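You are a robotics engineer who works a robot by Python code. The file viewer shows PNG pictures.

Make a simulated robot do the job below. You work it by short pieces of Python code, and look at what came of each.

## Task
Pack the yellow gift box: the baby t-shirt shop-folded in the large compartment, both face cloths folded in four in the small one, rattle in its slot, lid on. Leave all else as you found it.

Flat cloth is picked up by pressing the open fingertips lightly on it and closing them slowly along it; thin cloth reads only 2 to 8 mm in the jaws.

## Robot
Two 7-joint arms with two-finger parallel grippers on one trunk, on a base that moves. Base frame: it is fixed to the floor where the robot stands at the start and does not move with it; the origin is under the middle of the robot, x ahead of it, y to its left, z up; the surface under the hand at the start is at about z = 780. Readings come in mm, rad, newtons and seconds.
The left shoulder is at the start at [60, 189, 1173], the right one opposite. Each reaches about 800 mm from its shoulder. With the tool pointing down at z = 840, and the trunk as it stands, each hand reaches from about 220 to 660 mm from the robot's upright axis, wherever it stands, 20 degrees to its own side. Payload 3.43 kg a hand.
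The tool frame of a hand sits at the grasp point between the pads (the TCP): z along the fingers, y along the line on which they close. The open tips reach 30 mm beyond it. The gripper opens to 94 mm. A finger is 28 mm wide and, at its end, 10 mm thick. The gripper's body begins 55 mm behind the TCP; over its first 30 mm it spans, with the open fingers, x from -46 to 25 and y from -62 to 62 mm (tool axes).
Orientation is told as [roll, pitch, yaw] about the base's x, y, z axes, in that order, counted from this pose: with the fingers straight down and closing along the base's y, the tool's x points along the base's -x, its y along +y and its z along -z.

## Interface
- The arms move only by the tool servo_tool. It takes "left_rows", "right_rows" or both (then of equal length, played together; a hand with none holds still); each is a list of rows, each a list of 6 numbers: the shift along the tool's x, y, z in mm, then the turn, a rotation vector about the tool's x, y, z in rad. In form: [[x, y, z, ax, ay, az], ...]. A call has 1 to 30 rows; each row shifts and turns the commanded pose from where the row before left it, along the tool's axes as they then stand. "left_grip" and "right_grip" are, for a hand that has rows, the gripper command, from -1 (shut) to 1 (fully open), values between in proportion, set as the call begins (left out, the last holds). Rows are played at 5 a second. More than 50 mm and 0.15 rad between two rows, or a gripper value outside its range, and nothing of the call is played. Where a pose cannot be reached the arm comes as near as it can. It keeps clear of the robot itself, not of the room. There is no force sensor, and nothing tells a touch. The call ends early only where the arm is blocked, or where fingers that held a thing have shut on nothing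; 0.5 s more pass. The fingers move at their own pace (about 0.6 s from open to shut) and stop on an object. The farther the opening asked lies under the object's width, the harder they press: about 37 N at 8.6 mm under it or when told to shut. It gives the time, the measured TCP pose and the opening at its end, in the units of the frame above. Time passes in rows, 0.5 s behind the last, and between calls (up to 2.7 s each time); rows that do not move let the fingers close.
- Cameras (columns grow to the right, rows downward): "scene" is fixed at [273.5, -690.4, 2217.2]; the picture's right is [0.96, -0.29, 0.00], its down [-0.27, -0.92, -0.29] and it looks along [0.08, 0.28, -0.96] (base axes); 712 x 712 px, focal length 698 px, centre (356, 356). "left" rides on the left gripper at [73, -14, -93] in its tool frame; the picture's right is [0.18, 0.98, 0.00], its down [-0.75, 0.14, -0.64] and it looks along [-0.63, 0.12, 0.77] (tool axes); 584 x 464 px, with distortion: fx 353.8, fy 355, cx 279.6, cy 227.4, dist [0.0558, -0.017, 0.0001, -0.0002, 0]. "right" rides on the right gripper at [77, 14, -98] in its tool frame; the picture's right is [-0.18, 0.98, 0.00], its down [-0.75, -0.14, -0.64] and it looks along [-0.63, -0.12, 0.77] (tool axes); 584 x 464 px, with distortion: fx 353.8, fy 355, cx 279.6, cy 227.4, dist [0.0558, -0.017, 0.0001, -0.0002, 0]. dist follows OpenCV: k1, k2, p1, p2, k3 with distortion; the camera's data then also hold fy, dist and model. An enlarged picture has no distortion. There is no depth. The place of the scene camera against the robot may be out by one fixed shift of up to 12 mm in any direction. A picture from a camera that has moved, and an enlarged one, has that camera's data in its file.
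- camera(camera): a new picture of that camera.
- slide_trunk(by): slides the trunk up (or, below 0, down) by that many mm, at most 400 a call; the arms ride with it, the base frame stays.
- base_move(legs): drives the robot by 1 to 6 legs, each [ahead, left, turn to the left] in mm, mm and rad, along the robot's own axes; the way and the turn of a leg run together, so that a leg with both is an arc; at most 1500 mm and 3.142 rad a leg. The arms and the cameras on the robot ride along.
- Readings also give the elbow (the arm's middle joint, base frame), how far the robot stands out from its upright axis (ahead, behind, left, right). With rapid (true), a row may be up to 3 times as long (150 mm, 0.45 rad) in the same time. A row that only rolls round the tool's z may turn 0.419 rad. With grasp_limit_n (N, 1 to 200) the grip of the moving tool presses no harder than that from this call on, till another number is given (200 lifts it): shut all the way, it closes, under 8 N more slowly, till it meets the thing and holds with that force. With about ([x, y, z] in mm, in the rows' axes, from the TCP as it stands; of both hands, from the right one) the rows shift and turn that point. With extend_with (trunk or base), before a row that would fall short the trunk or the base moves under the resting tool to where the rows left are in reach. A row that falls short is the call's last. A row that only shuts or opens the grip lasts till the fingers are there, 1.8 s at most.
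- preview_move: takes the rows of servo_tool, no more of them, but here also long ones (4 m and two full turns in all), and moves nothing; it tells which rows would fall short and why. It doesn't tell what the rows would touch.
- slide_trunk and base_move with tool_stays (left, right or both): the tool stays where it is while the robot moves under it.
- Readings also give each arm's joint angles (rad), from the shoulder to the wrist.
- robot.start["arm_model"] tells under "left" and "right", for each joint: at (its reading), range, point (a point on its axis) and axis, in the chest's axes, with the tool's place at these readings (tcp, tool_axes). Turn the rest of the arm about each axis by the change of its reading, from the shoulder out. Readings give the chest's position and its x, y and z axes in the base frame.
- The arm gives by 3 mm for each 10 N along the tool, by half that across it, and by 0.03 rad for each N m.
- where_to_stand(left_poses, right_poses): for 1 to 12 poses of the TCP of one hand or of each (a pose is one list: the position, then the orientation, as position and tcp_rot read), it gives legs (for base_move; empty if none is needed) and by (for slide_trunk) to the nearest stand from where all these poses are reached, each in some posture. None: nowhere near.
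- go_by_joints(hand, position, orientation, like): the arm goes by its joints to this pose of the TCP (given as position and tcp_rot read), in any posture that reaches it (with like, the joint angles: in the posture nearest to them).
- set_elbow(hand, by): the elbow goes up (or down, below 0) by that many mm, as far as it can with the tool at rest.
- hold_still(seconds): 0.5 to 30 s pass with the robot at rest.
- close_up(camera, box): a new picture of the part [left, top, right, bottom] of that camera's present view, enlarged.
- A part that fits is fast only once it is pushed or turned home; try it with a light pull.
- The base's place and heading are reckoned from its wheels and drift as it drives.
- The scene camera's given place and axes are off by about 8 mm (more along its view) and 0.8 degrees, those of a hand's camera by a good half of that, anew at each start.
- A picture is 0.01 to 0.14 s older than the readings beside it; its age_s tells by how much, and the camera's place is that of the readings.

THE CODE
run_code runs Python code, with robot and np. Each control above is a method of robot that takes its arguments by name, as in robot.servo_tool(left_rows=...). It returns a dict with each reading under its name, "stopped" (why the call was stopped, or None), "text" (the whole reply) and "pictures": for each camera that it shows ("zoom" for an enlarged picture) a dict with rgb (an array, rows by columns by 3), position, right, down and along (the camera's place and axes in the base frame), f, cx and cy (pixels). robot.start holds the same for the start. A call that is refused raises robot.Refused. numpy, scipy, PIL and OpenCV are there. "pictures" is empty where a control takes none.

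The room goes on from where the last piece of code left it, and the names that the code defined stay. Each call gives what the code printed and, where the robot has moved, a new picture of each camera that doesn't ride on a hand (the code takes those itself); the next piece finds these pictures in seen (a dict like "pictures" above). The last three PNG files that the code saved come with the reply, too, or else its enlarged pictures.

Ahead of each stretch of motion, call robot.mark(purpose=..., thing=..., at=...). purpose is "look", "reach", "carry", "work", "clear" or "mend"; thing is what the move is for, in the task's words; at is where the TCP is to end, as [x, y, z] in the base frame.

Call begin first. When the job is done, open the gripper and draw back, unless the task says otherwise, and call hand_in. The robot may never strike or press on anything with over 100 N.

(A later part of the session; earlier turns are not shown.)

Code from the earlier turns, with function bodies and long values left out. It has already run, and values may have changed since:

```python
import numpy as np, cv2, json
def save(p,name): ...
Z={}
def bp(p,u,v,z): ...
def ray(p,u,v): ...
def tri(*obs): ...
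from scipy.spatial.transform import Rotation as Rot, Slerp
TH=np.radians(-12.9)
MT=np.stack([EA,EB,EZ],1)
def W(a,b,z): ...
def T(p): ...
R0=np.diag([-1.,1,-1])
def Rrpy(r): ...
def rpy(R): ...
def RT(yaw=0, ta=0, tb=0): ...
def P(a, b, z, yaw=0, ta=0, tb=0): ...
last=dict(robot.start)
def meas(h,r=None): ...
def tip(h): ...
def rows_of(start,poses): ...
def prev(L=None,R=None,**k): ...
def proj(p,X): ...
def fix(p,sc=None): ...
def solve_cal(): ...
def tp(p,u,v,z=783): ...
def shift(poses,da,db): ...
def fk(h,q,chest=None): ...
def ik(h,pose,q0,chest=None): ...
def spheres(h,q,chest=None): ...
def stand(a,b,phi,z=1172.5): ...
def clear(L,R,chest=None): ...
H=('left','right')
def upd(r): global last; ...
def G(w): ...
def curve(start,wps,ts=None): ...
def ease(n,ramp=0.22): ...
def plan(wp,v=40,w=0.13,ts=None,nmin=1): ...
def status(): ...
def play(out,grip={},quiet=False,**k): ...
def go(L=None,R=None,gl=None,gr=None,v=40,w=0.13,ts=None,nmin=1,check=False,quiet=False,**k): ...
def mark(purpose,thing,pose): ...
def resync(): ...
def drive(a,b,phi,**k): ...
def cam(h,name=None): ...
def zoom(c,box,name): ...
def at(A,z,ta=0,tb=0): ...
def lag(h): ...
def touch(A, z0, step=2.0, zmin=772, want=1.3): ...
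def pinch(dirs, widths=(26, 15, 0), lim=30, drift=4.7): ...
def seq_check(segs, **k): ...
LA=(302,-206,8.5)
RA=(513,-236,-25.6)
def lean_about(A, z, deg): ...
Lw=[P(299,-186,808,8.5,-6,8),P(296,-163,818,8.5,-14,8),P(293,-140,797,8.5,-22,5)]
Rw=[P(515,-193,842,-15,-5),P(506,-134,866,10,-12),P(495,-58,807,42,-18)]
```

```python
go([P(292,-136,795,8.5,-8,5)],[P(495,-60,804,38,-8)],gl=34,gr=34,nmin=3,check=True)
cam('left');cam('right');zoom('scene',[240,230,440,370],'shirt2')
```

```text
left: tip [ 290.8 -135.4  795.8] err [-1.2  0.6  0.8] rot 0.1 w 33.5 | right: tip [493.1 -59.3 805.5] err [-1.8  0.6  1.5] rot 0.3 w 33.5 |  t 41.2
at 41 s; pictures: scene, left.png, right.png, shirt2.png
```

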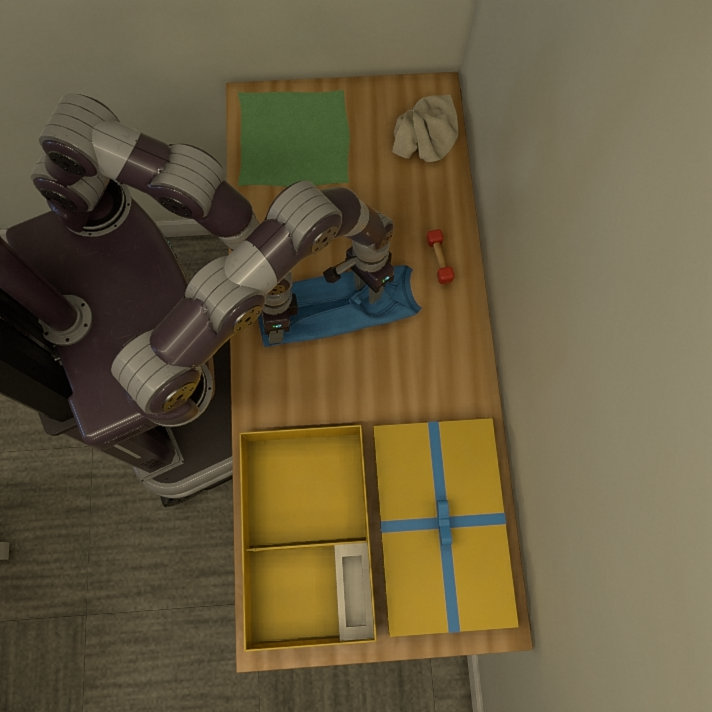

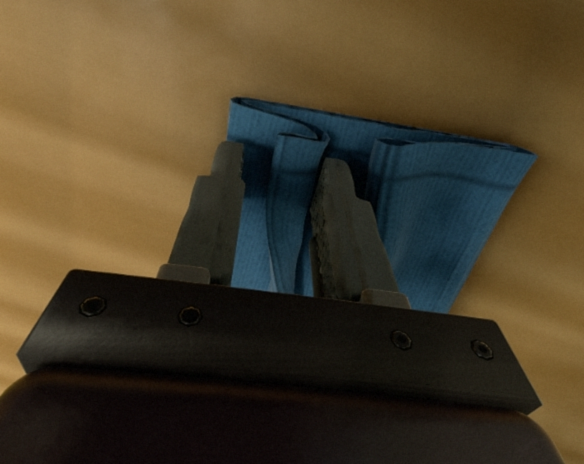

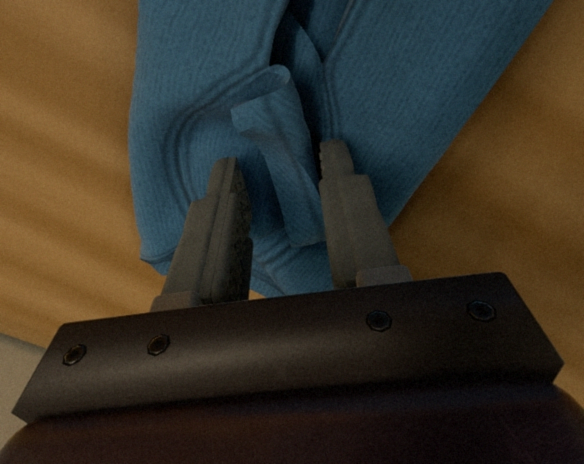

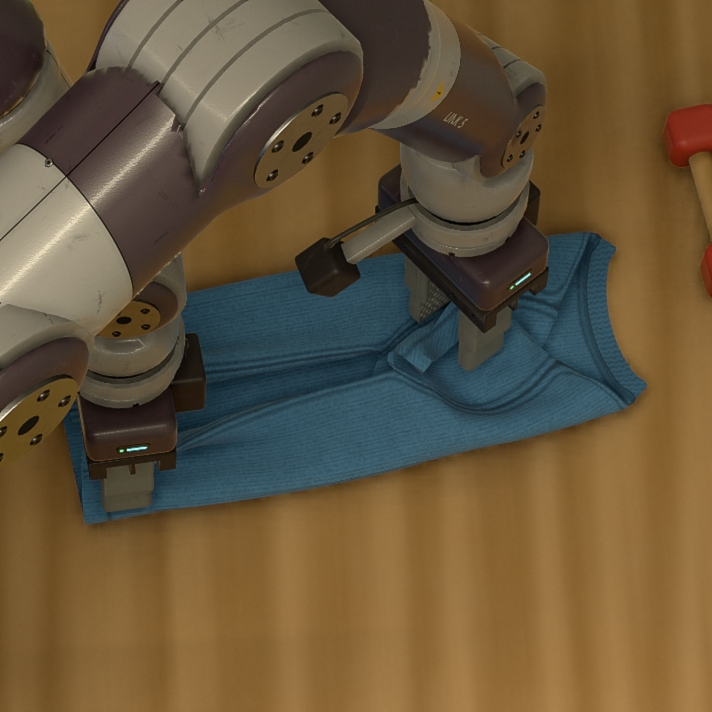

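```python
def seq_at(st,segs,startL=None,startR=None):
    # preview as if the base stood at st=(a,b,phi): poses are carried into the present stand
    x,y,th=last['robot x, y, heading']; Q=Rot.from_euler('z',th-(TH+np.radians(st[2]))).as_matrix(); o=W(st[0],st[1],0); c=np.array([x,y,0])
    f=lambda ps:[(c+Q@(p-o),Q@R) for p,R in ps] if ps else None
    seq_check([(f(L),f(R)) for L,R in segs])
Rw=[P(488,-48,805,38,4),P(473,-18,805,38,9),P(480,-30,850,10,5),P(440,-190,870,-30,0)]
Lw=[P(292,-136,795,8.5,-8,5),P(292,-136,795,8.5,-8,5),P(292,-136,795,8.5,-4,5),P(291,-130,796,8.5,6,5)]
seq_check([(Lw,Rw),([P(286,-94,796.5,8.5,10,5),P(290,-60,850,-20,0,5)],[P(400,-220,870,-40,0)])])
print('both at once')
seq_check([([P(290,-124,795.5,8.5,3,3),P(286,-94,796,8.5,8,3),P(290,-70,850,8.5,-5,5)],[P(488,-48,805,38,4),P(473,-18,805,38,9),P(480,-60,850,10,5)])])
```

```text
11 left hand would fall short: row 9 (row 9: the arm would meet the other arm; short by 11.0 mm and 0.017 rad; another posture of the arm reaches the last pose; with extend_with the robot looks for a place from which the rows are in reach)
[17, 9, 11, 16, 24, 35, 9, 0, -1, 21, 32]
both at once
3 every row is in reach
[9, 23, 19]
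at 41 s; pictures: scene
```

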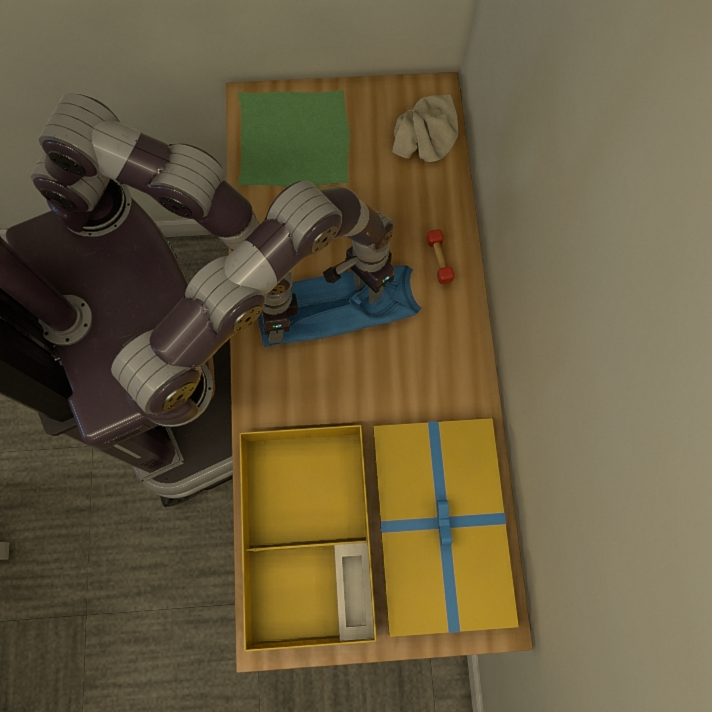

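```python
Lw=[P(290,-126,795.5,8.5,3,3),P(286,-94,796,8.5,8,3),P(292,-62,835,0,-4,4),P(330,40,880,-50,0,0)]
Rw=[P(489,-50,805,38,4),P(473,-18,805,38,9),P(476,-22,850,40,8),P(400,-150,890,95,0)]
ts=[0,.17,.40,.58,1]
go(Lw,Rw,ts=ts,v=30,check='only')
mark('work','baby t-shirt',Lw[1])
go(Lw,Rw,ts=ts,v=30,check=True)
cam('left');cam('right');zoom('scene',[240,230,440,370],'shirt2')
```

```text
22 rows every row is in reach [(7, 0, 0), (5, 0, 0), (5, 0, 0), (17, 0, 0), (33, 0, 0), (39, 0, 0), (57, 0, 0), (94, 0, 0), (94, 0, 0)]
left: tip [328.8  40.6 881. ] err [-1.2  0.5  1. ] rot 0.3 w 33.5 | right: tip [ 398.3 -149.   891.5] err [-1.8  0.9  1.5] rot 0.2 w 33.5 |  t 46.1
at 46 s; pictures: scene, left.png, right.png, shirt2.png
```

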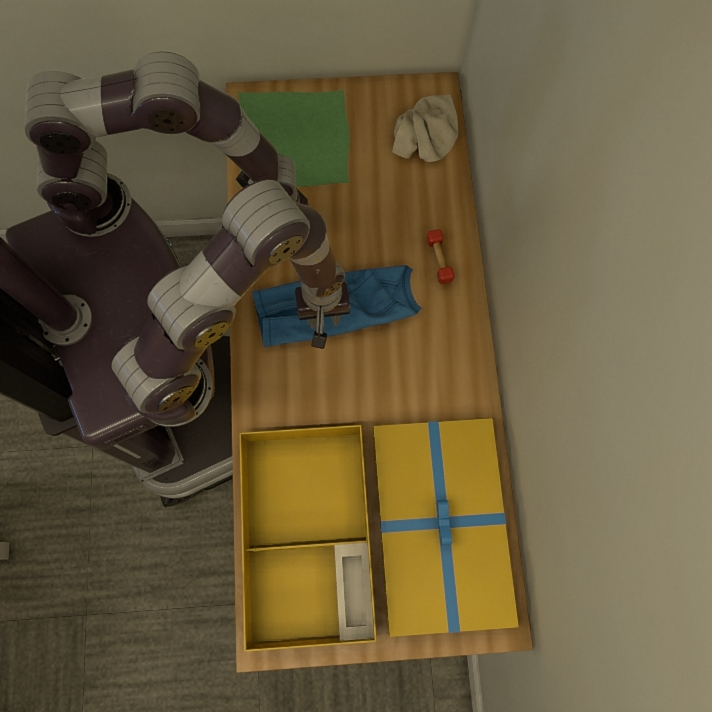

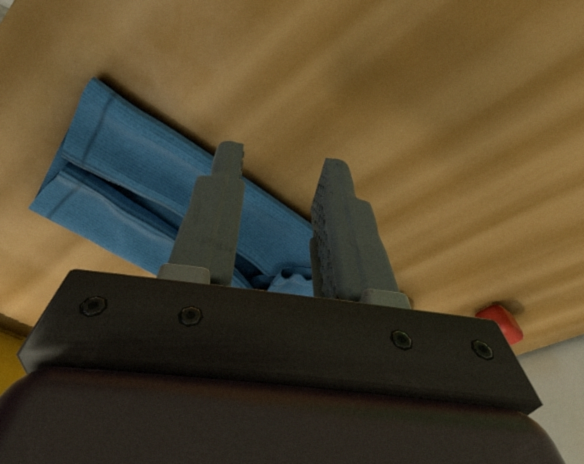

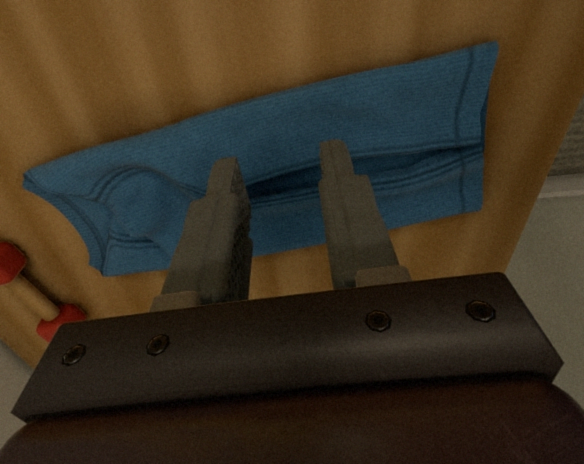

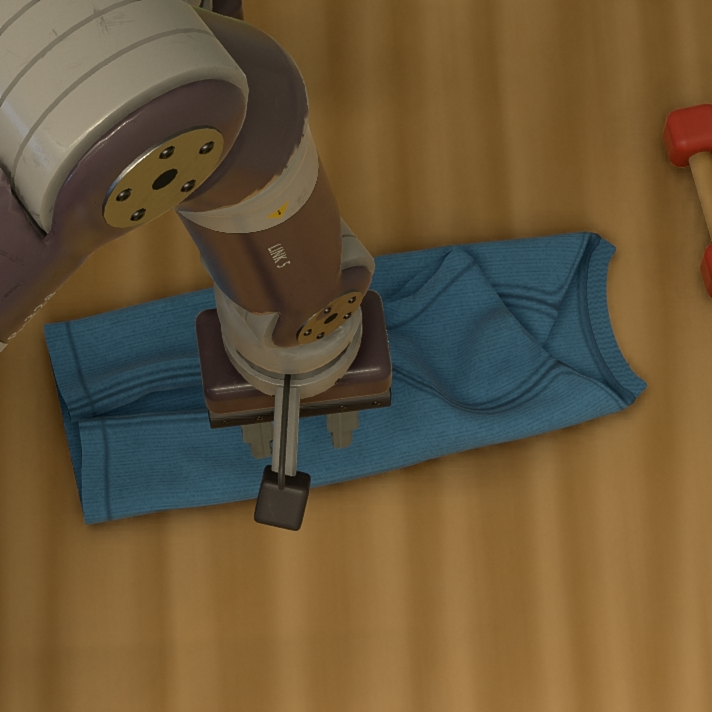

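```python
for uv in [(498,42),(482,209),(480,145),(24,177),(103,276)]: print('R',uv,tp(Z['right'],*uv,788))
for uv in [(93,77),(30,209)]: print('L',uv,tp(Z['left'],*uv,786))
for uv in [(44,324),(86,524),(597,233),(614,247),(647,386),(629,406),(380,255),(380,473)]: print('S',uv,tp(Z['shirt2'],*uv,786))
def PF(o,ang,s,t,z,yaw=0,la=0,lb=0):
    # pose in a frame at o (table a,b) turned by ang; la leans about its s axis, lb about its t axis
    c,s_=np.cos(np.radians(ang)),np.sin(np.radians(ang)); Q=Rot.from_euler('z',ang,degrees=True).as_matrix()
    R=MT@Q@Rot.from_euler('y',lb,degrees=True).as_matrix()@Rot.from_euler('x',la,degrees=True).as_matrix()@Rot.from_euler('z',yaw,degrees=True).as_matrix()@R0
    return (W(o[0]+c*s-s_*t,o[1]+s_*s+c*t,z)-30*R[:,2],R)
o=(259,-100);ang=9
def hemseq(ln):
    f=lambda s,z,lb=0:(PF(o,ang,s,38,z,-90,-ln,lb),PF(o,ang,s,-38,z,90,ln,lb))
    a=[f(20,840),f(20,786)];b=[f(60,840,4),f(175,875,10),f(290,840,14),f(322,806,15)];c=[f(360,806,-8)]
    return [([x[0] for x in s],[x[1] for x in s]) for s in (a,b,c)]
for ln in (16,22):
    print('here');seq_check(hemseq(ln))
    for st in [(25,-137,9),(10,-137,9)]:
        print(st);seq_at(st,hemseq(ln))
```

```text
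R (498, 42) [ 269.  -161.2  788. ]
R (482, 209) [244.8 -36.9 788. ]
R (480, 145) [261.3 -95.1 788. ]
R (24, 177) [ 595.  -100.4  788. ]
R (103, 276) [582.7  10.9 788. ]
L (93, 77) [255.  -40.6 786. ]
L (30, 209) [ 279.3 -161.8  786. ]
S (44, 324) [241.2 -40.3 786. ]
S (86, 524) [ 263.6 -170.8  786. ]
S (597, 233) [586.6  -0.3 786. ]
S (614, 247) [596.4 -10.4 786. ]
S (647, 386) [ 608.7 -103.3  786. ]
S (629, 406) [ 596.6 -115.6  786. ]
S (380, 255) [450.6  -7.  786. ]
S (380, 473) [ 442.1 -149.4  786. ]
here
14 left hand would fall short: row 10, 11, 12, 13, 14 (row 10: joint 6 at its end (1 is at the shoulder); short by 37.0 mm and 0.017 rad; another posture of the arm reaches the last pose; with extend_with the robot looks for a place from which the rows are in reach)
right hand would fall short: row 12 (row 12: joint 6 at its end (1 is at the shoulder); short by 20.0 mm and 0.0 rad; another posture of the arm reaches the last pose; with extend_with the robot looks for a place from which the rows are in reach)
[59, 33, 41, 40, 41, 41, 41, 41, 41, 43, 45, 46, 45, 41]
(25, -137, 9)
15 left hand would fall short: row 12, 13, 14 (row 12: joint 6 at its end (1 is at the shoulder); short by 25.0 mm and 0.017 rad; another posture of the arm reaches the last pose; with extend_with the robot looks for a place from which the rows are in reach)
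right hand would fall short: row 12, 13, 14 (row 12: joint 6 at its end (1 is at the shoulder); short by 24.0 mm and 0.017 rad; another posture of the arm reaches the last pose; with extend_with the robot looks for a place from which the rows are in reach)
[69, 40, 32, 41, 41, 41, 41, 41, 41, 41, 41, 42, 42, 41, 41]
(10, -137, 9)
14 left hand would fall short: row 11, 12, 13 (row 11: joint 6 at its end (1 is at the shoulder); short by 41.0 mm and 0.035 rad; another posture of the arm reaches the last pose; with extend_with the robot looks for a place from which the rows are in reach)
right hand would fall short: row 11, 12, 13 (row 11: joint 6 at its end (1 is at the shoulder); short by 40.0 mm and 0.017 rad; another posture of the arm reaches the last pose; with extend_with the robot looks for a place from which the rows are in reach)
[59, 33, 41, 41, 41, 41, 41, 41, 41, 41, 42, 43, 41, 41]
here
14 left hand would fall short: row 10, 11, 12, 13, 14 (row 10: joint 6 at its end (1 is at the shoulder); short by 38.0 mm and 0.017 rad; another posture of the arm reaches the last pose; with extend_with the robot looks for a place from which the rows are in reach)
right hand would fall short: row 4, 12 (row 4: joint 3, 7 at its end (1 is at the shoulder); short by 27.0 mm and 0.0 rad; another posture of the arm reaches the last pose; with extend_with the robot looks for a place from which the rows are in reach)
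[64, 46, 54, 53, 54, 54, 54, 54, 54, 55, 59, 60, 57, 54]
(25, -137, 9)
15 left hand would fall short: row 12, 13, 14 (row 12: joint 6 at its end (1 is at the shoulder); short by 24.0 mm and 0.017 rad; another posture of the arm reaches the last pose; with extend_with the robot looks for a place from which the rows are in reach)
right hand would fall short: row 12, 13, 14 (row 12: joint 6 at its end (1 is at the shoulder); short by 23.0 mm and 0.017 rad; another posture of the arm reaches the last pose; with extend_with the robot looks for a place from which the rows are in reach)
[73, 51, 49, 55, 54, 54, 54, 54, 54, 54, 54, 54, 54, 54, 54]
(10, -137, 9)
14 left hand would fall short: row 11, 12, 13 (row 11: joint 6 at its end (1 is at the shoulder); short by 40.0 mm and 0.017 rad; another posture of the arm reaches the last pose; with extend_with the robot looks for a place from which the rows are in reach)
right hand would fall short: row 11, 12, 13 (row 11: joint 6 at its end (1 is at the shoulder); short by 36.0 mm and 0.035 rad; another posture of the arm reaches the last pose; with extend_with the robot looks for a place from which the rows are in reach)
[65, 47, 54, 54, 54, 54, 54, 54, 54, 54, 54, 54, 54, 54]
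at 46 s; pictures: scene
```

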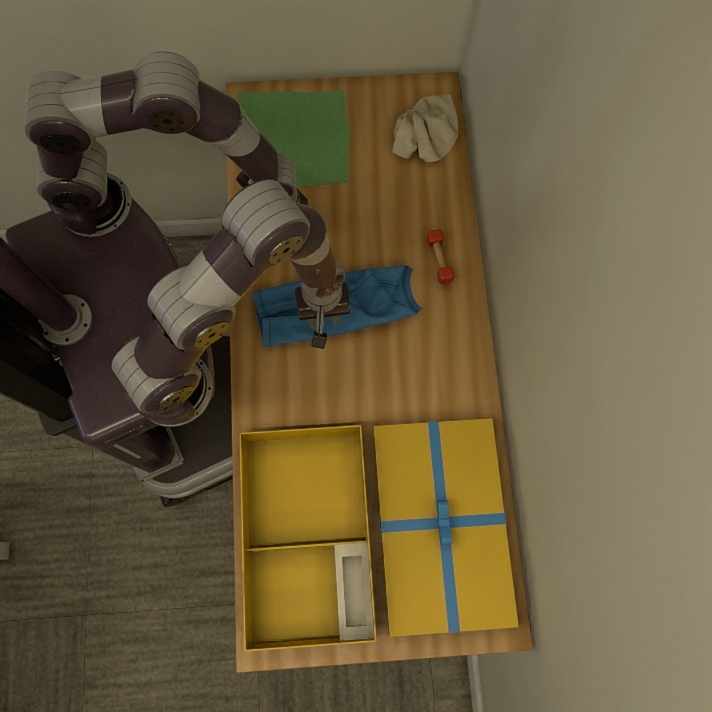

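```python
def hemseq(ln,lb):
    f=lambda s,z,lb=0:(PF(o,ang,s,38,z,-90,-ln,lb),PF(o,ang,s,-38,z,90,ln,lb))
    a=[f(20,840),f(20,786)];b=[f(60,840,0),f(175,875,0),f(290,840,lb*.7),f(322,806,lb)];c=[f(365,806,lb-8)]
    return [([x[0] for x in s],[x[1] for x in s]) for s in (a,b,c)]
for lb in (0,-5,-10):
    print('here',lb);seq_check(hemseq(16,lb))
print(last['left_joint angles'],last['right_joint angles'])
```

```text
here 0
13 every row is in reach
[59, 33, 41, 40, 41, 41, 41, 41, 41, 41, 41, 41, 41]
here -5
13 every row is in reach
[59, 33, 41, 40, 41, 41, 41, 41, 41, 41, 41, 41, 41]
here -10
13 every row is in reach
[59, 33, 41, 40, 41, 41, 41, 41, 41, 41, 41, 41, 41]
[-0.372, 0.262, 0.894, 1.609, -0.01, 0.375, -0.888] [-0.183, 0.637, 0.117, 2.229, 0.003, 0.155, -1.08]
at 46 s; pictures: scene
```

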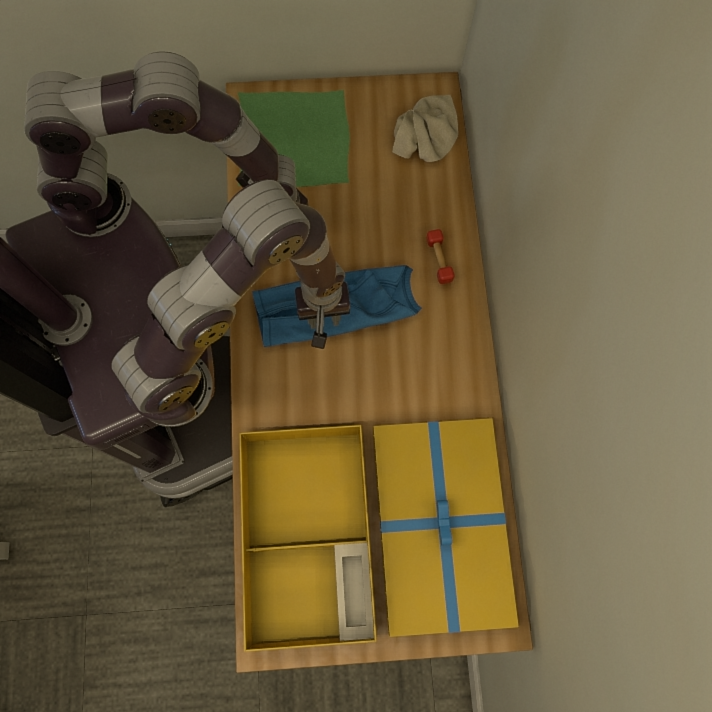

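```python
LN=14
def hem(s,z,lb=0,dsl=0,dsr=0,t=38): return PF(o,ang,s+dsl,t,z,-90,-LN,lb),PF(o,ang,s+dsr,-t,z,90,LN,lb)
l,r=hem(22,815,dsl=4,dsr=-3)
mark('reach','baby t-shirt',l)
go([l],[r],gl=33,gr=33,v=30,check=True)
cam('left');cam('right')
def loc(p,u,v,z):
    x=tp(p,u,v,z)[:2]-np.array(o); c,s_=np.cos(np.radians(ang)),np.sin(np.radians(ang)); return np.array([c*x[0]+s_*x[1],-s_*x[0]+c*x[1]])
```

```text
left: tip [277.  -57.7 816. ] err [-1.7  0.6  1. ] rot 0.3 w 33.5 | right: tip [ 281.7 -134.   817. ] err [-1.9  0.6  2. ] rot 0.3 w 33.5 |  t 47.8
at 48 s; pictures: scene, left.png, right.png
```

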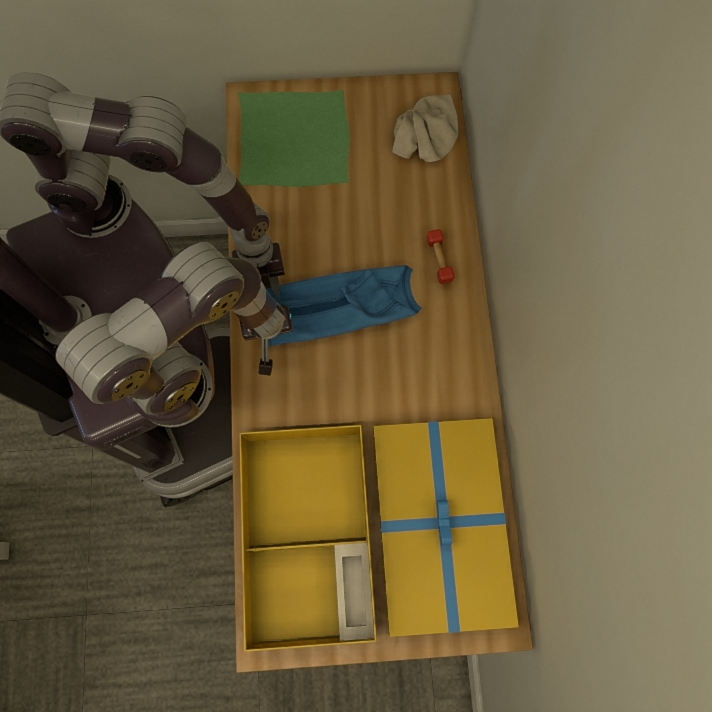

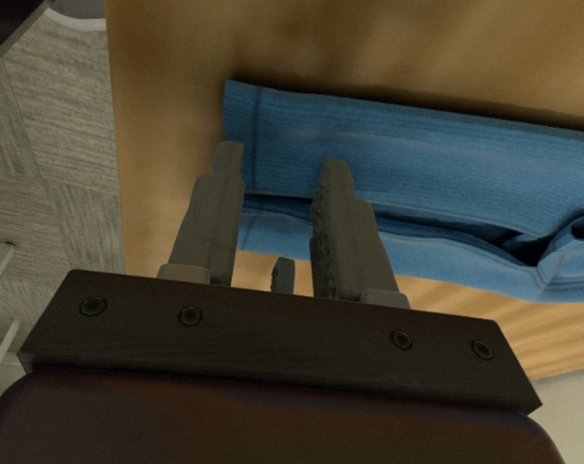

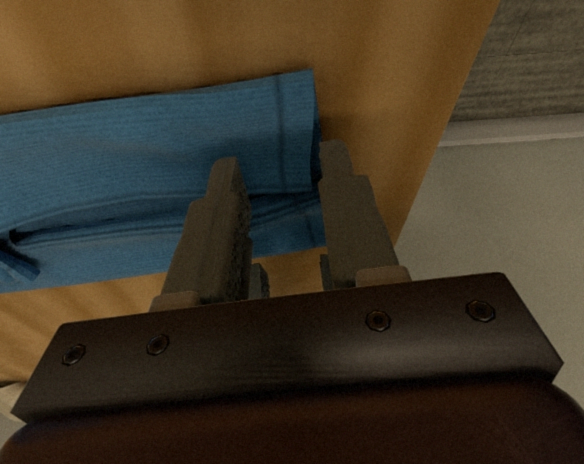

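```python
_cam=cam
def cam(h,name=None):
    p=dict(_cam(h,name)); p['position']=np.array(p['position'])+np.array(p['right'])*(1.9 if h=='left' else -2.3); Z[name or h]=p; return p
_zoom=zoom
def zoom(c,box,name):
    p=dict(_zoom(c,box,name))
    if c!='scene': p['position']=np.array(p['position'])+np.array(p['right'])*(1.9 if c=='left' else -2.3)
    Z[name]=p; return p
cam('left');cam('right')
for uv in [(225,80),(223,135),(245,193),(400,104)]: print('L',uv,loc(Z['left'],*uv,789))
for uv in [(313,69),(311,130),(310,191),(319,125),(326,246),(100,100)]: print('R',uv,loc(Z['right'],*uv,790))
```

```text
L (225, 80) [-0.6 56.2]
L (223, 135) [-0.  29.2]
L (245, 193) [13.8 -7.6]
L (400, 104) [70.3 60.3]
R (313, 69) [ -0.3 -64.5]
R (311, 130) [  3.5 -35.5]
R (310, 191) [8.4 6. ]
R (319, 125) [ -0.4 -37.5]
R (326, 246) [ 3.6 64.5]
R (100, 100) [ 87.2 -68.4]
at 48 s; pictures: left.png, right.png
```

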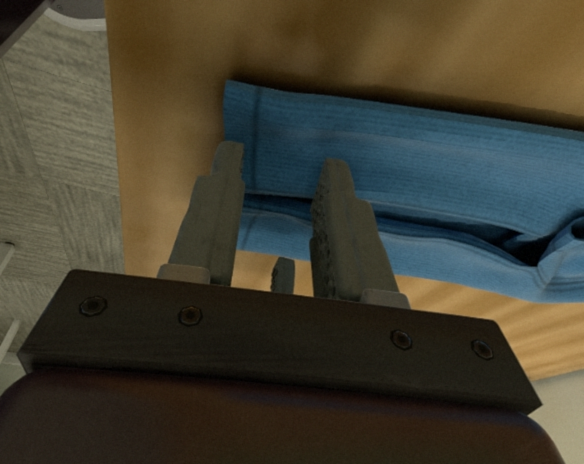

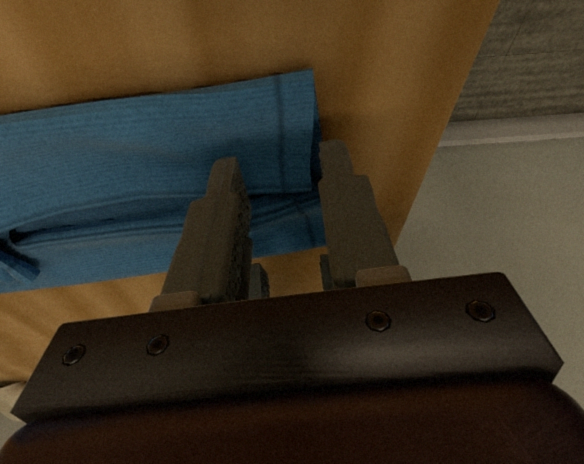

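```python
fl=lambda z:PF(o,ang,25.5,35,z,-90,-LN); fr=lambda z:PF(o,ang,28.5,-42,z,90,LN)
go([fl(790)],[fr(791)],v=14)
zz=touch({'left':fl,'right':fr},{'left':790,'right':791},step=3.5,want=1.5,zmin=778)
cam('left');cam('right')
```

```text
left: tip [277.2 -60.3 790.9] err [-1.4  1.1  0.9] rot 0.3 w 30.8 | right: tip [ 291.8 -136.9  792.6] err [-1.9  0.3  1.6] rot 0.4 w 30.4 |  t 49.0
{'left': (786.5, np.float64(787.5), 1.0), 'right': (787.5, np.float64(789.0), 1.5)}
{'left': (783.0, np.float64(786.6), 3.6), 'right': (784.0, np.float64(788.0), 4.0)}
at 51 s; pictures: scene, left.png, right.png
```

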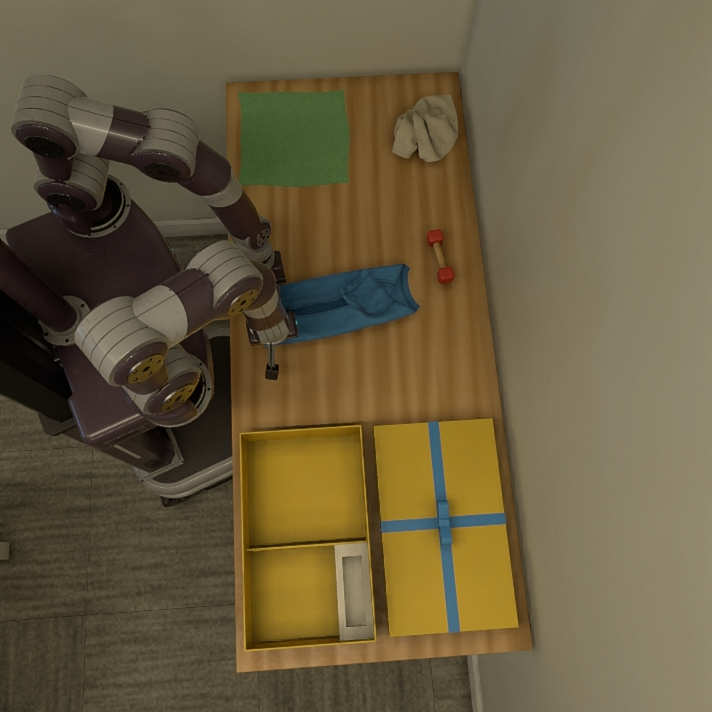

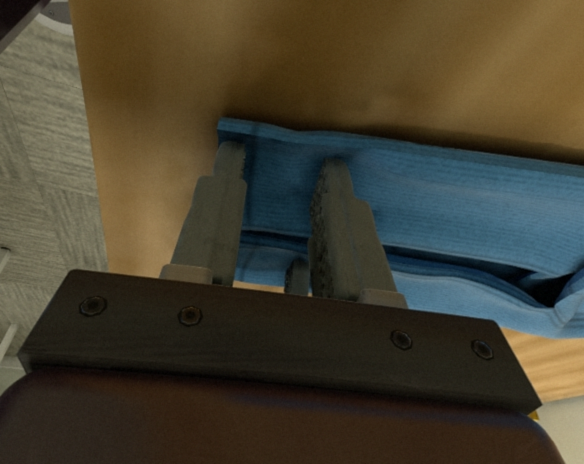

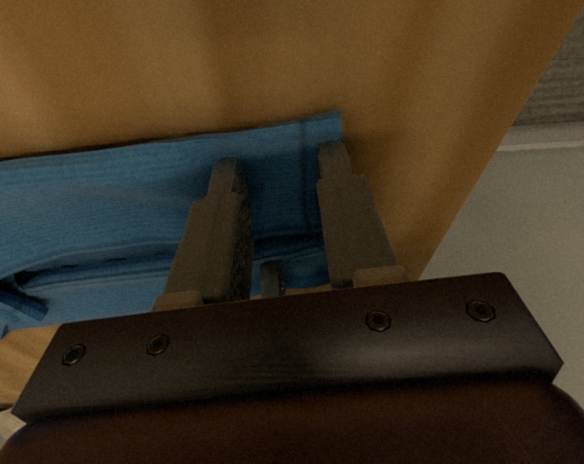

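```python
es=(np.cos(np.radians(ang)),np.sin(np.radians(ang)))
pinch({'left':es,'right':es},widths=(19,0),drift=5.5)
cam('left');cam('right');zoom('scene',[240,230,440,370],'shirt2')
```

```text
left: tip [281.  -59.9 786.6] err [-3.1  0.5  3.7] rot 0.5 w 18.7 | right: tip [ 296.1 -135.8  787.8] err [-3.1  0.5  3.8] rot 0.3 w 18.7 |  t 51.8
left: tip [286.  -59.2 786.8] err [-3.5  0.5  3.8] rot 0.2 w 5.5 | right: tip [ 301.5 -135.1  788.1] err [-3.1  0.4  4.1] rot 0.3 w 3.5 |  t 52.6
at 53 s; pictures: scene, left.png, right.png, shirt2.png
```

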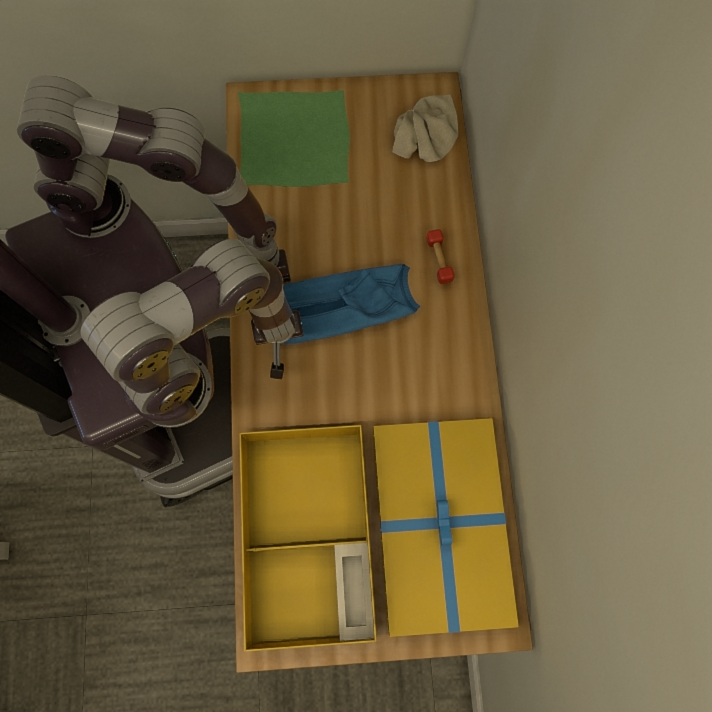

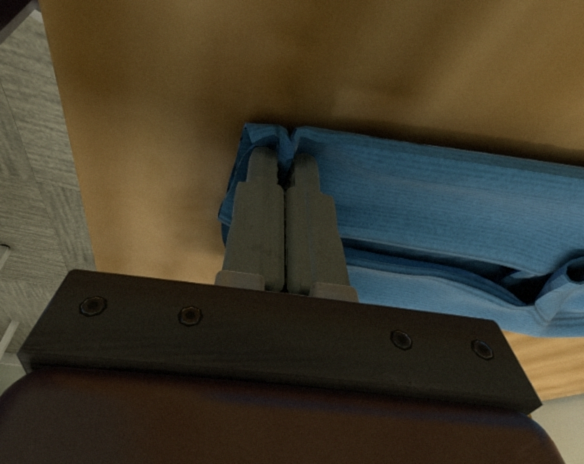

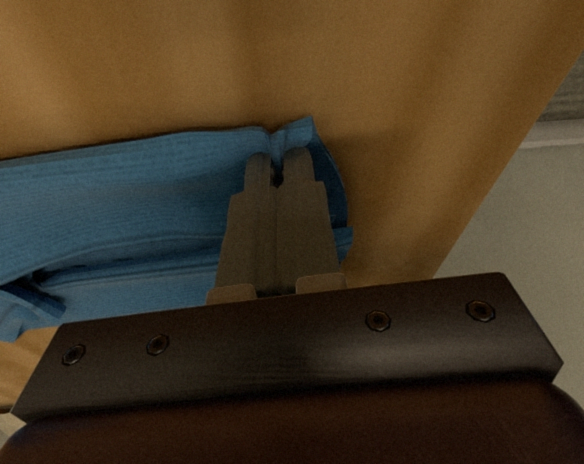

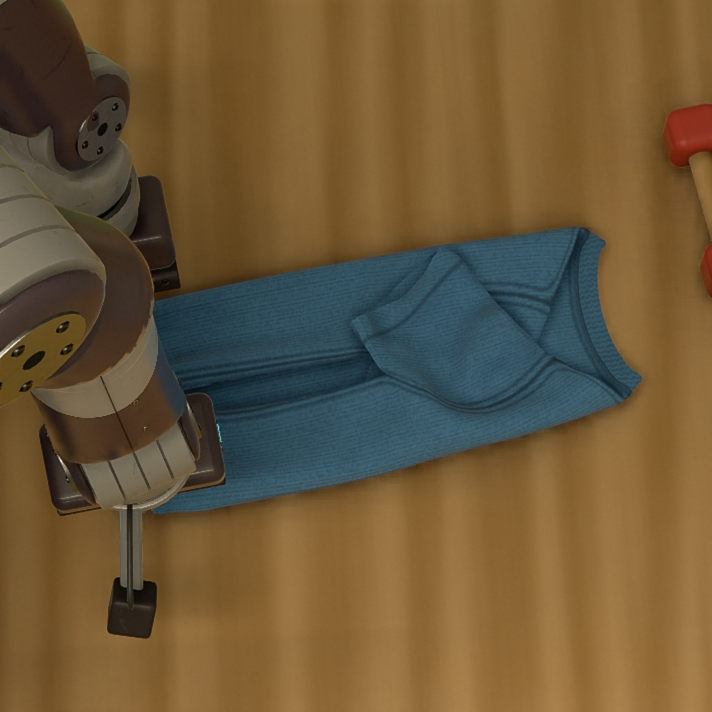

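```python
OFF=np.array([4,6.])
def locs(p,u,v,z):
    x=tp(p,u,v,z)[:2]+OFF-np.array(o); c,s_=np.cos(np.radians(ang)),np.sin(np.radians(ang)); return np.array([c*x[0]+s_*x[1],-s_*x[0]+c*x[1]])
pts=[locs(Z['shirt2'],*uv,786) for uv in [(583,227),(605,243),(641,379),(626,400),(603,318),(380,258),(380,476)]]
print(pts)
tc=(pts[0][1]+pts[3][1])/2; se=(pts[0][0]+pts[3][0])/2; print(tc,se)
def hem2(s,z,tt,lb=0): return PF(o,ang,s-1.5,tt+38.5,z,-90,-LN,lb),PF(o,ang,s+1.5,tt-38.5,z+1,90,LN,lb)
w_=[hem2(62,835,-3),hem2(170,878,0),hem2(268,850,tc*.7),hem2(se-32,808,tc,-2)]
Lw=[x[0] for x in w_];Rw=[x[1] for x in w_]
mark('work','baby t-shirt',Lw[-1])
go(Lw,Rw,v=26,check=True)
cam('left');cam('right');zoom('scene',[280,230,480,370],'shirt2')
```

```text
[array([336.5,  58.3]), array([347.3,  44.9]), array([347.3, -47.5]), array([335. , -58.8]), array([334.1,  -3.5]), array([208.2,  65.2]), array([177.6, -74. ])]
-0.22857505080125762 335.75160010771293
left: tip [550.6 -14.  808.7] err [-0.9  0.8  0.7] rot 0.2 w 5.5 | right: tip [564.9 -90.2 810.1] err [-1.7  0.4  1.1] rot 0.3 w 3.5 |  t 56.5
at 57 s; pictures: scene, left.png, right.png, shirt2.png
```

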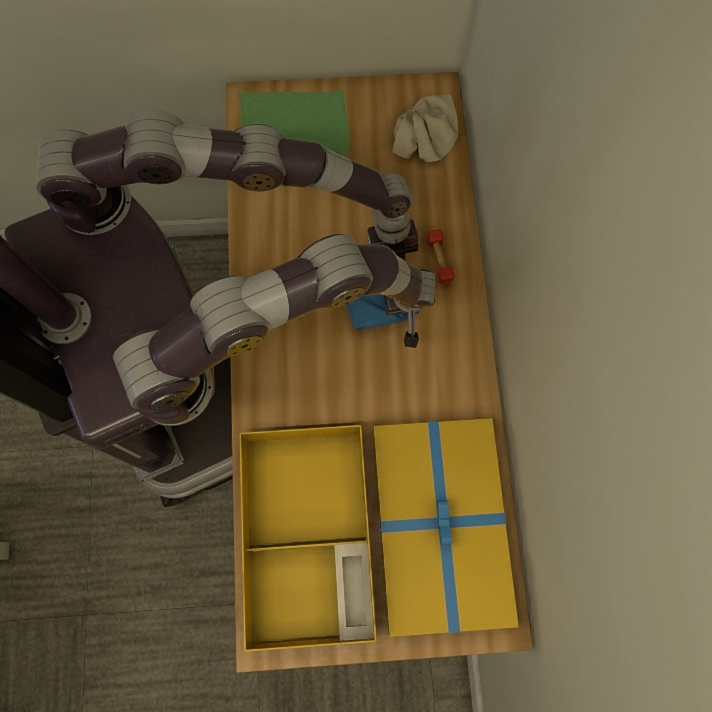

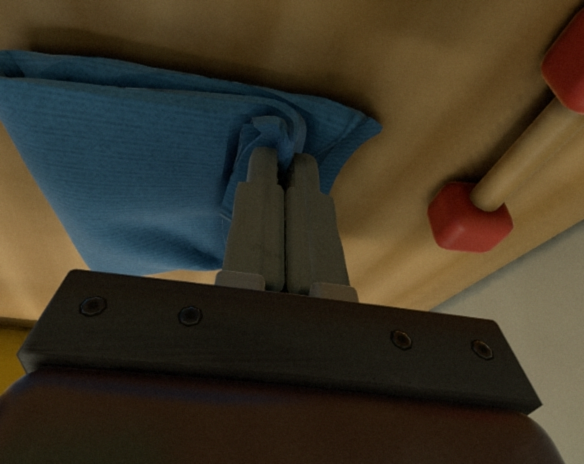

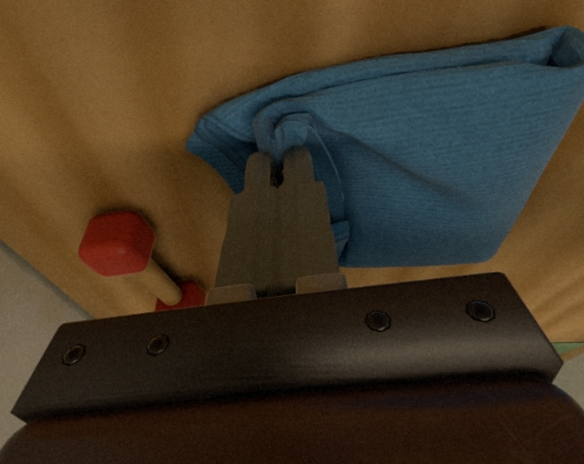

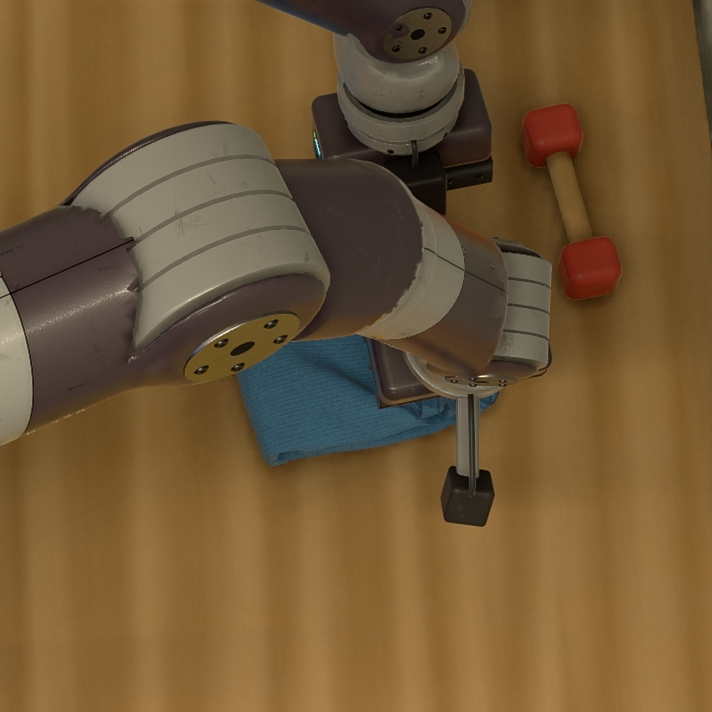

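```python
l,r=hem2(se-38,808,tc,-6)
go([l],[r],gl=46,gr=46,nmin=3,check=True)
cam('left');cam('right')
```

```text
left: tip [544.2 -15.  808.5] err [-1.4  0.9  0.5] rot 0.1 w 45.2 | right: tip [559.  -91.6 810.2] err [-1.6 -0.1  1.3] rot 0.2 w 46.0 |  t 57.6
at 58 s; pictures: scene, left.png, right.png
```

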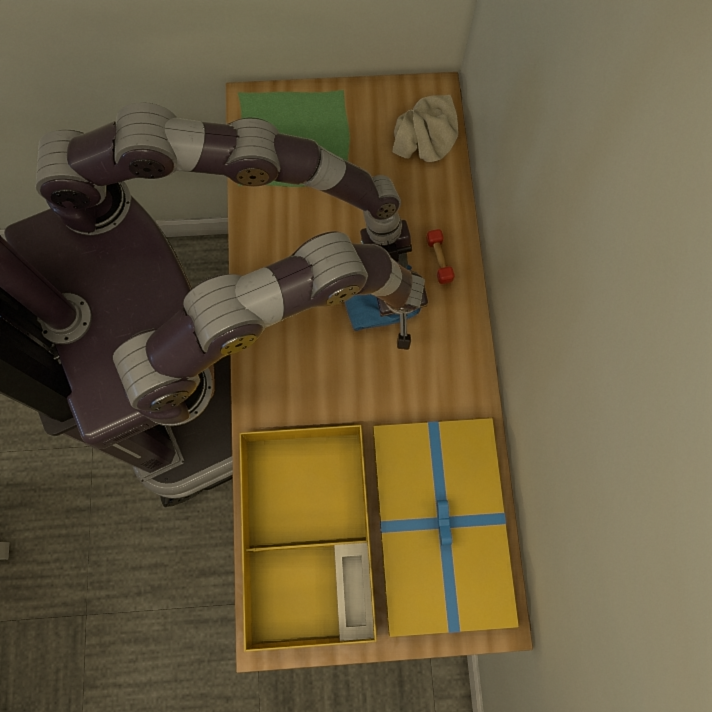

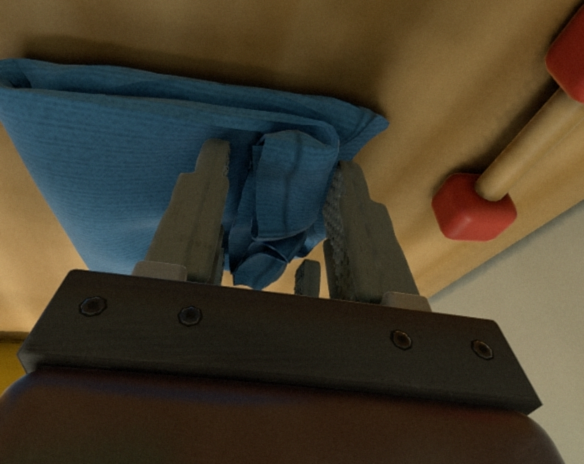

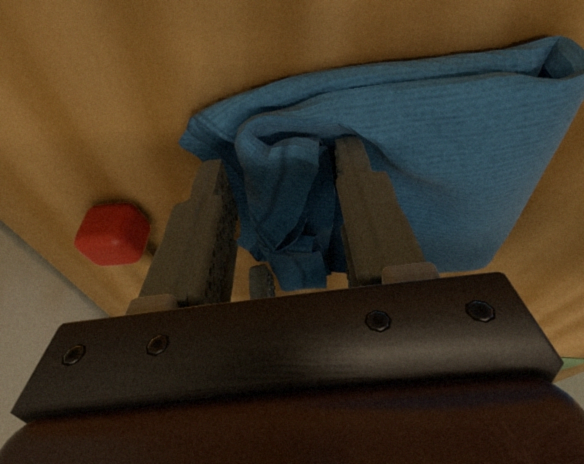

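```python
w_=[hem2(se-22,808,tc,-10),hem2(se+20,808,tc,-13),hem2(se+16,845,tc,-13),hem2(240,865,tc,-13),hem2(172,850,tc,-16)]
Lw=[x[0] for x in w_];Rw=[x[1] for x in w_]
mark('work','baby t-shirt',Lw[1])
go(Lw,Rw,v=30,ts=[0,.11,.33,.52,.78,1],check=True)
cam('left');cam('right');zoom('scene',[280,230,480,370],'shirt2')
```

```text
left: tip [420.3 -35.1 850.7] err [-1.1  0.4  0.7] rot 0.3 w 45.2 | right: tip [ 435.5 -110.2  851.6] err [-0.7  1.   0.6] rot 0.4 w 46.0 |  t 63.4
at 63 s; pictures: scene, left.png, right.png, shirt2.png
```

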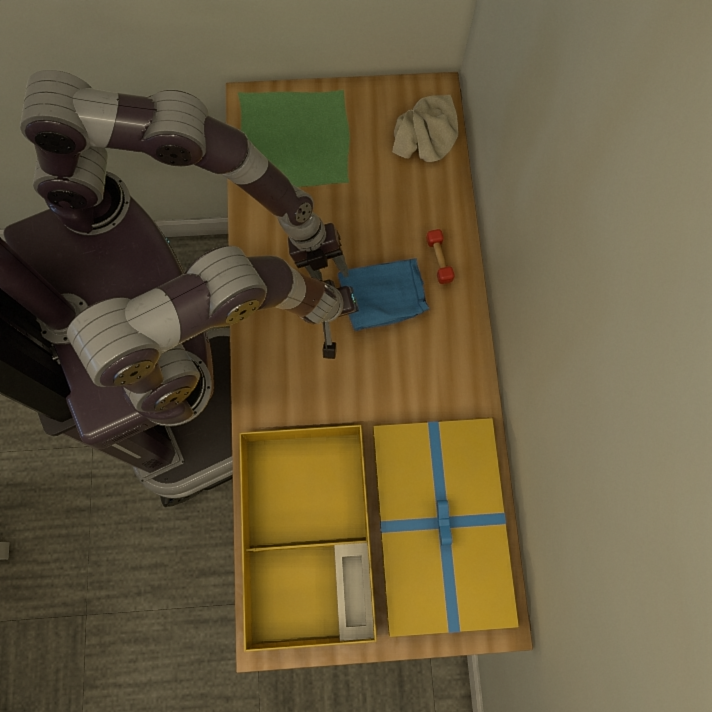

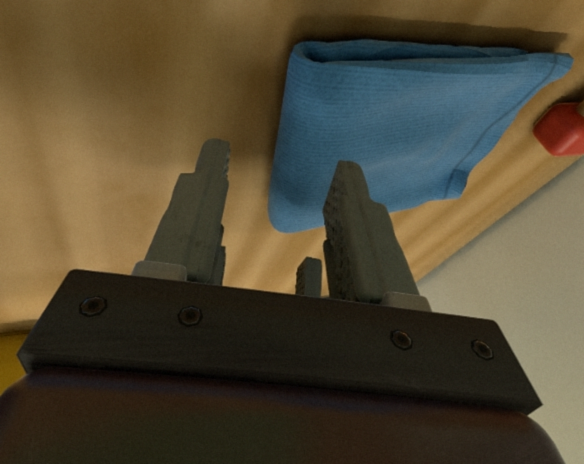

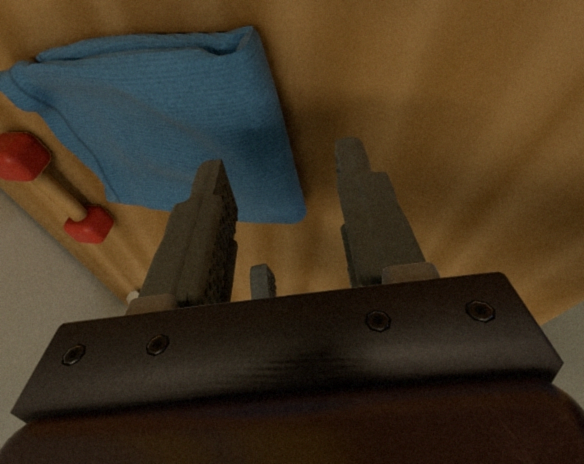

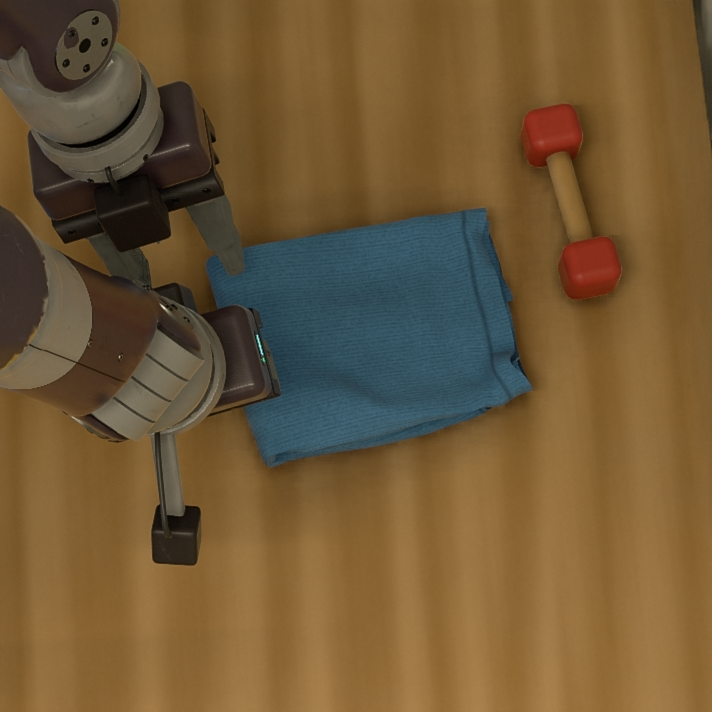

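```python
for uv in [(293,47),(283,100),(270,215),(572,57),(466,190)]: print('L',uv,tp(Z['left'],*uv,792),loc(Z['left'],*uv,792))
for uv in [(253,27),(277,95),(305,212),(0,75)]: print('R',uv,tp(Z['right'],*uv,793),loc(Z['right'],*uv,793))
for uv in [(206,262),(270,466),(486,209),(531,389)]: print('S',uv,tp(Z['shirt2'],*uv,792),locs(Z['shirt2'],*uv,792))
B=Z['box1']
print('box', [tp(B,u,v,870) for u,v in [(33,118),(302,101),(336,582),(43,603)]])
print('divider',[tp(B,u,v,z) for z in(850,870) for u,v in [(50,377),(315,359)]])
X,e=tri((Z['r1'],156,109),(Z['rz'],22,281));print('divider top',T(X),e)
zoom('left',[240,10,440,130],'a');save(B,'b.png')
```

```text
L (293, 47) [435.6 -14.8 792. ] [187.8  56.5]
L (283, 100) [440.6 -42.  792. ] [188.4  28.9]
L (270, 215) [ 465.4 -139.2  792. ] [197.7 -71. ]
L (572, 57) [601.3  12.7 792. ] [355.7  57.8]
L (466, 190) [631.4 -99.1 792. ] [367.9 -57.4]
R (253, 27) [ 462.5 -137.6  793. ] [195.1 -69. ]
R (277, 95) [ 452.7 -104.2  793. ] [190.6 -34.5]
R (305, 212) [434.6  -5.6 793. ] [188.2  65.7]
R (0, 75) [626.6 -93.  793. ] [364.2 -50.5]
S (206, 262) [430.7 -13.  792. ] [188.1  64.3]
S (270, 466) [ 461.8 -148.1  792. ] [197.7 -73.9]
S (486, 209) [606.8  12.  792. ] [366.   61.5]
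S (531, 389) [ 623.9 -108.4  792. ] [363.9 -60.1]
box [array([ 221.2, -369. ,  870. ]), array([ 457. , -368.5,  870. ]), array([ 458.9, -762.6,  870. ]), array([ 222.7, -763.3,  870. ])]
divider [array([ 228.9, -588. ,  850. ]), array([ 454.2, -587.3,  850. ]), array([ 231.8, -588.4,  870. ]), array([ 453.7, -587.8,  870. ])]
divider top [ 460.5 -574.9  841.5] [1.9526428462095309, 1.9526428462095848]
at 63 s; pictures: a.png, b.png
```

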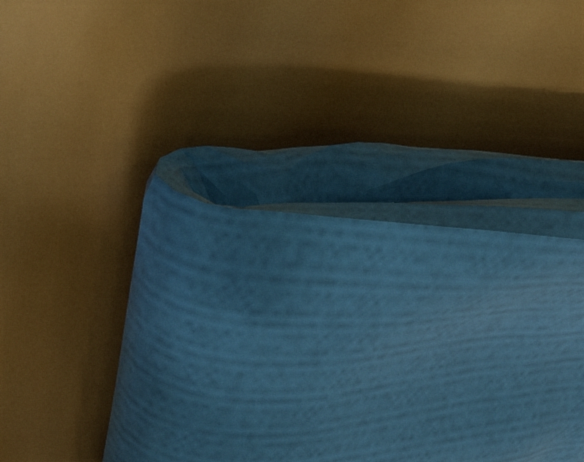

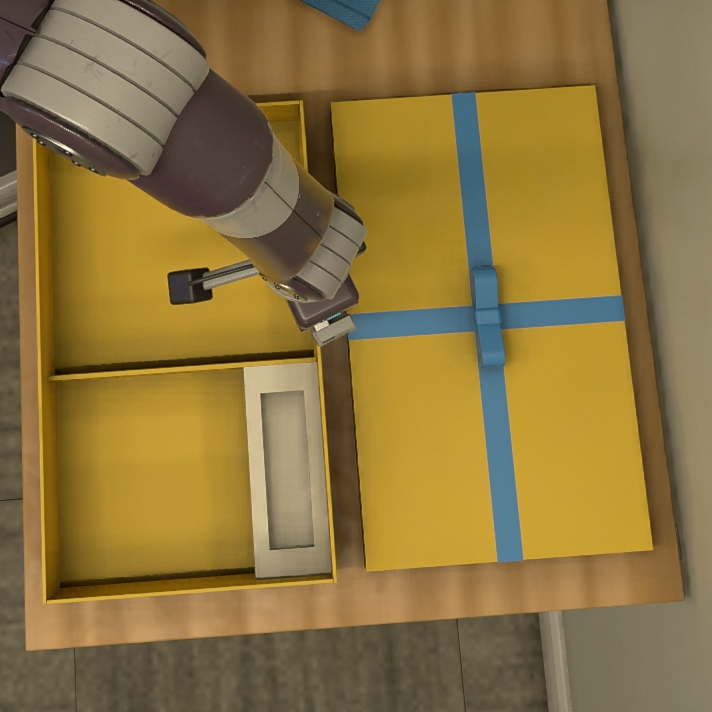

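```python
fl=lambda z:PF(o,ang,205,35,z,-90,-LN,-12); fr=lambda z:PF(o,ang,208,-43,z,90,LN,-12)
mark('reach','baby t-shirt',fl(788))
go([fl(820),fl(792)],[fr(820),fr(793)],gl=38,gr=38,v=20,check=True)
zz=touch({'left':fl,'right':fr},{'left':792,'right':793},step=3,want=1.5,zmin=782)
cam('left');cam('right')
```

```text
left: tip [455.  -32.9 792.6] err [-1.   0.5  0.6] rot 0.0 w 38.2 | right: tip [ 469.3 -109.4  794.2] err [-2.   0.6  1.2] rot 0.3 w 38.2 |  t 64.9
{'left': (789, np.float64(790.3), 1.3), 'right': (790, np.float64(791.6), 1.6)}
{'left': (786, np.float64(788.6), 2.6), 'right': (787, np.float64(790.6), 3.6)}
at 66 s; pictures: scene, left.png, right.png
```

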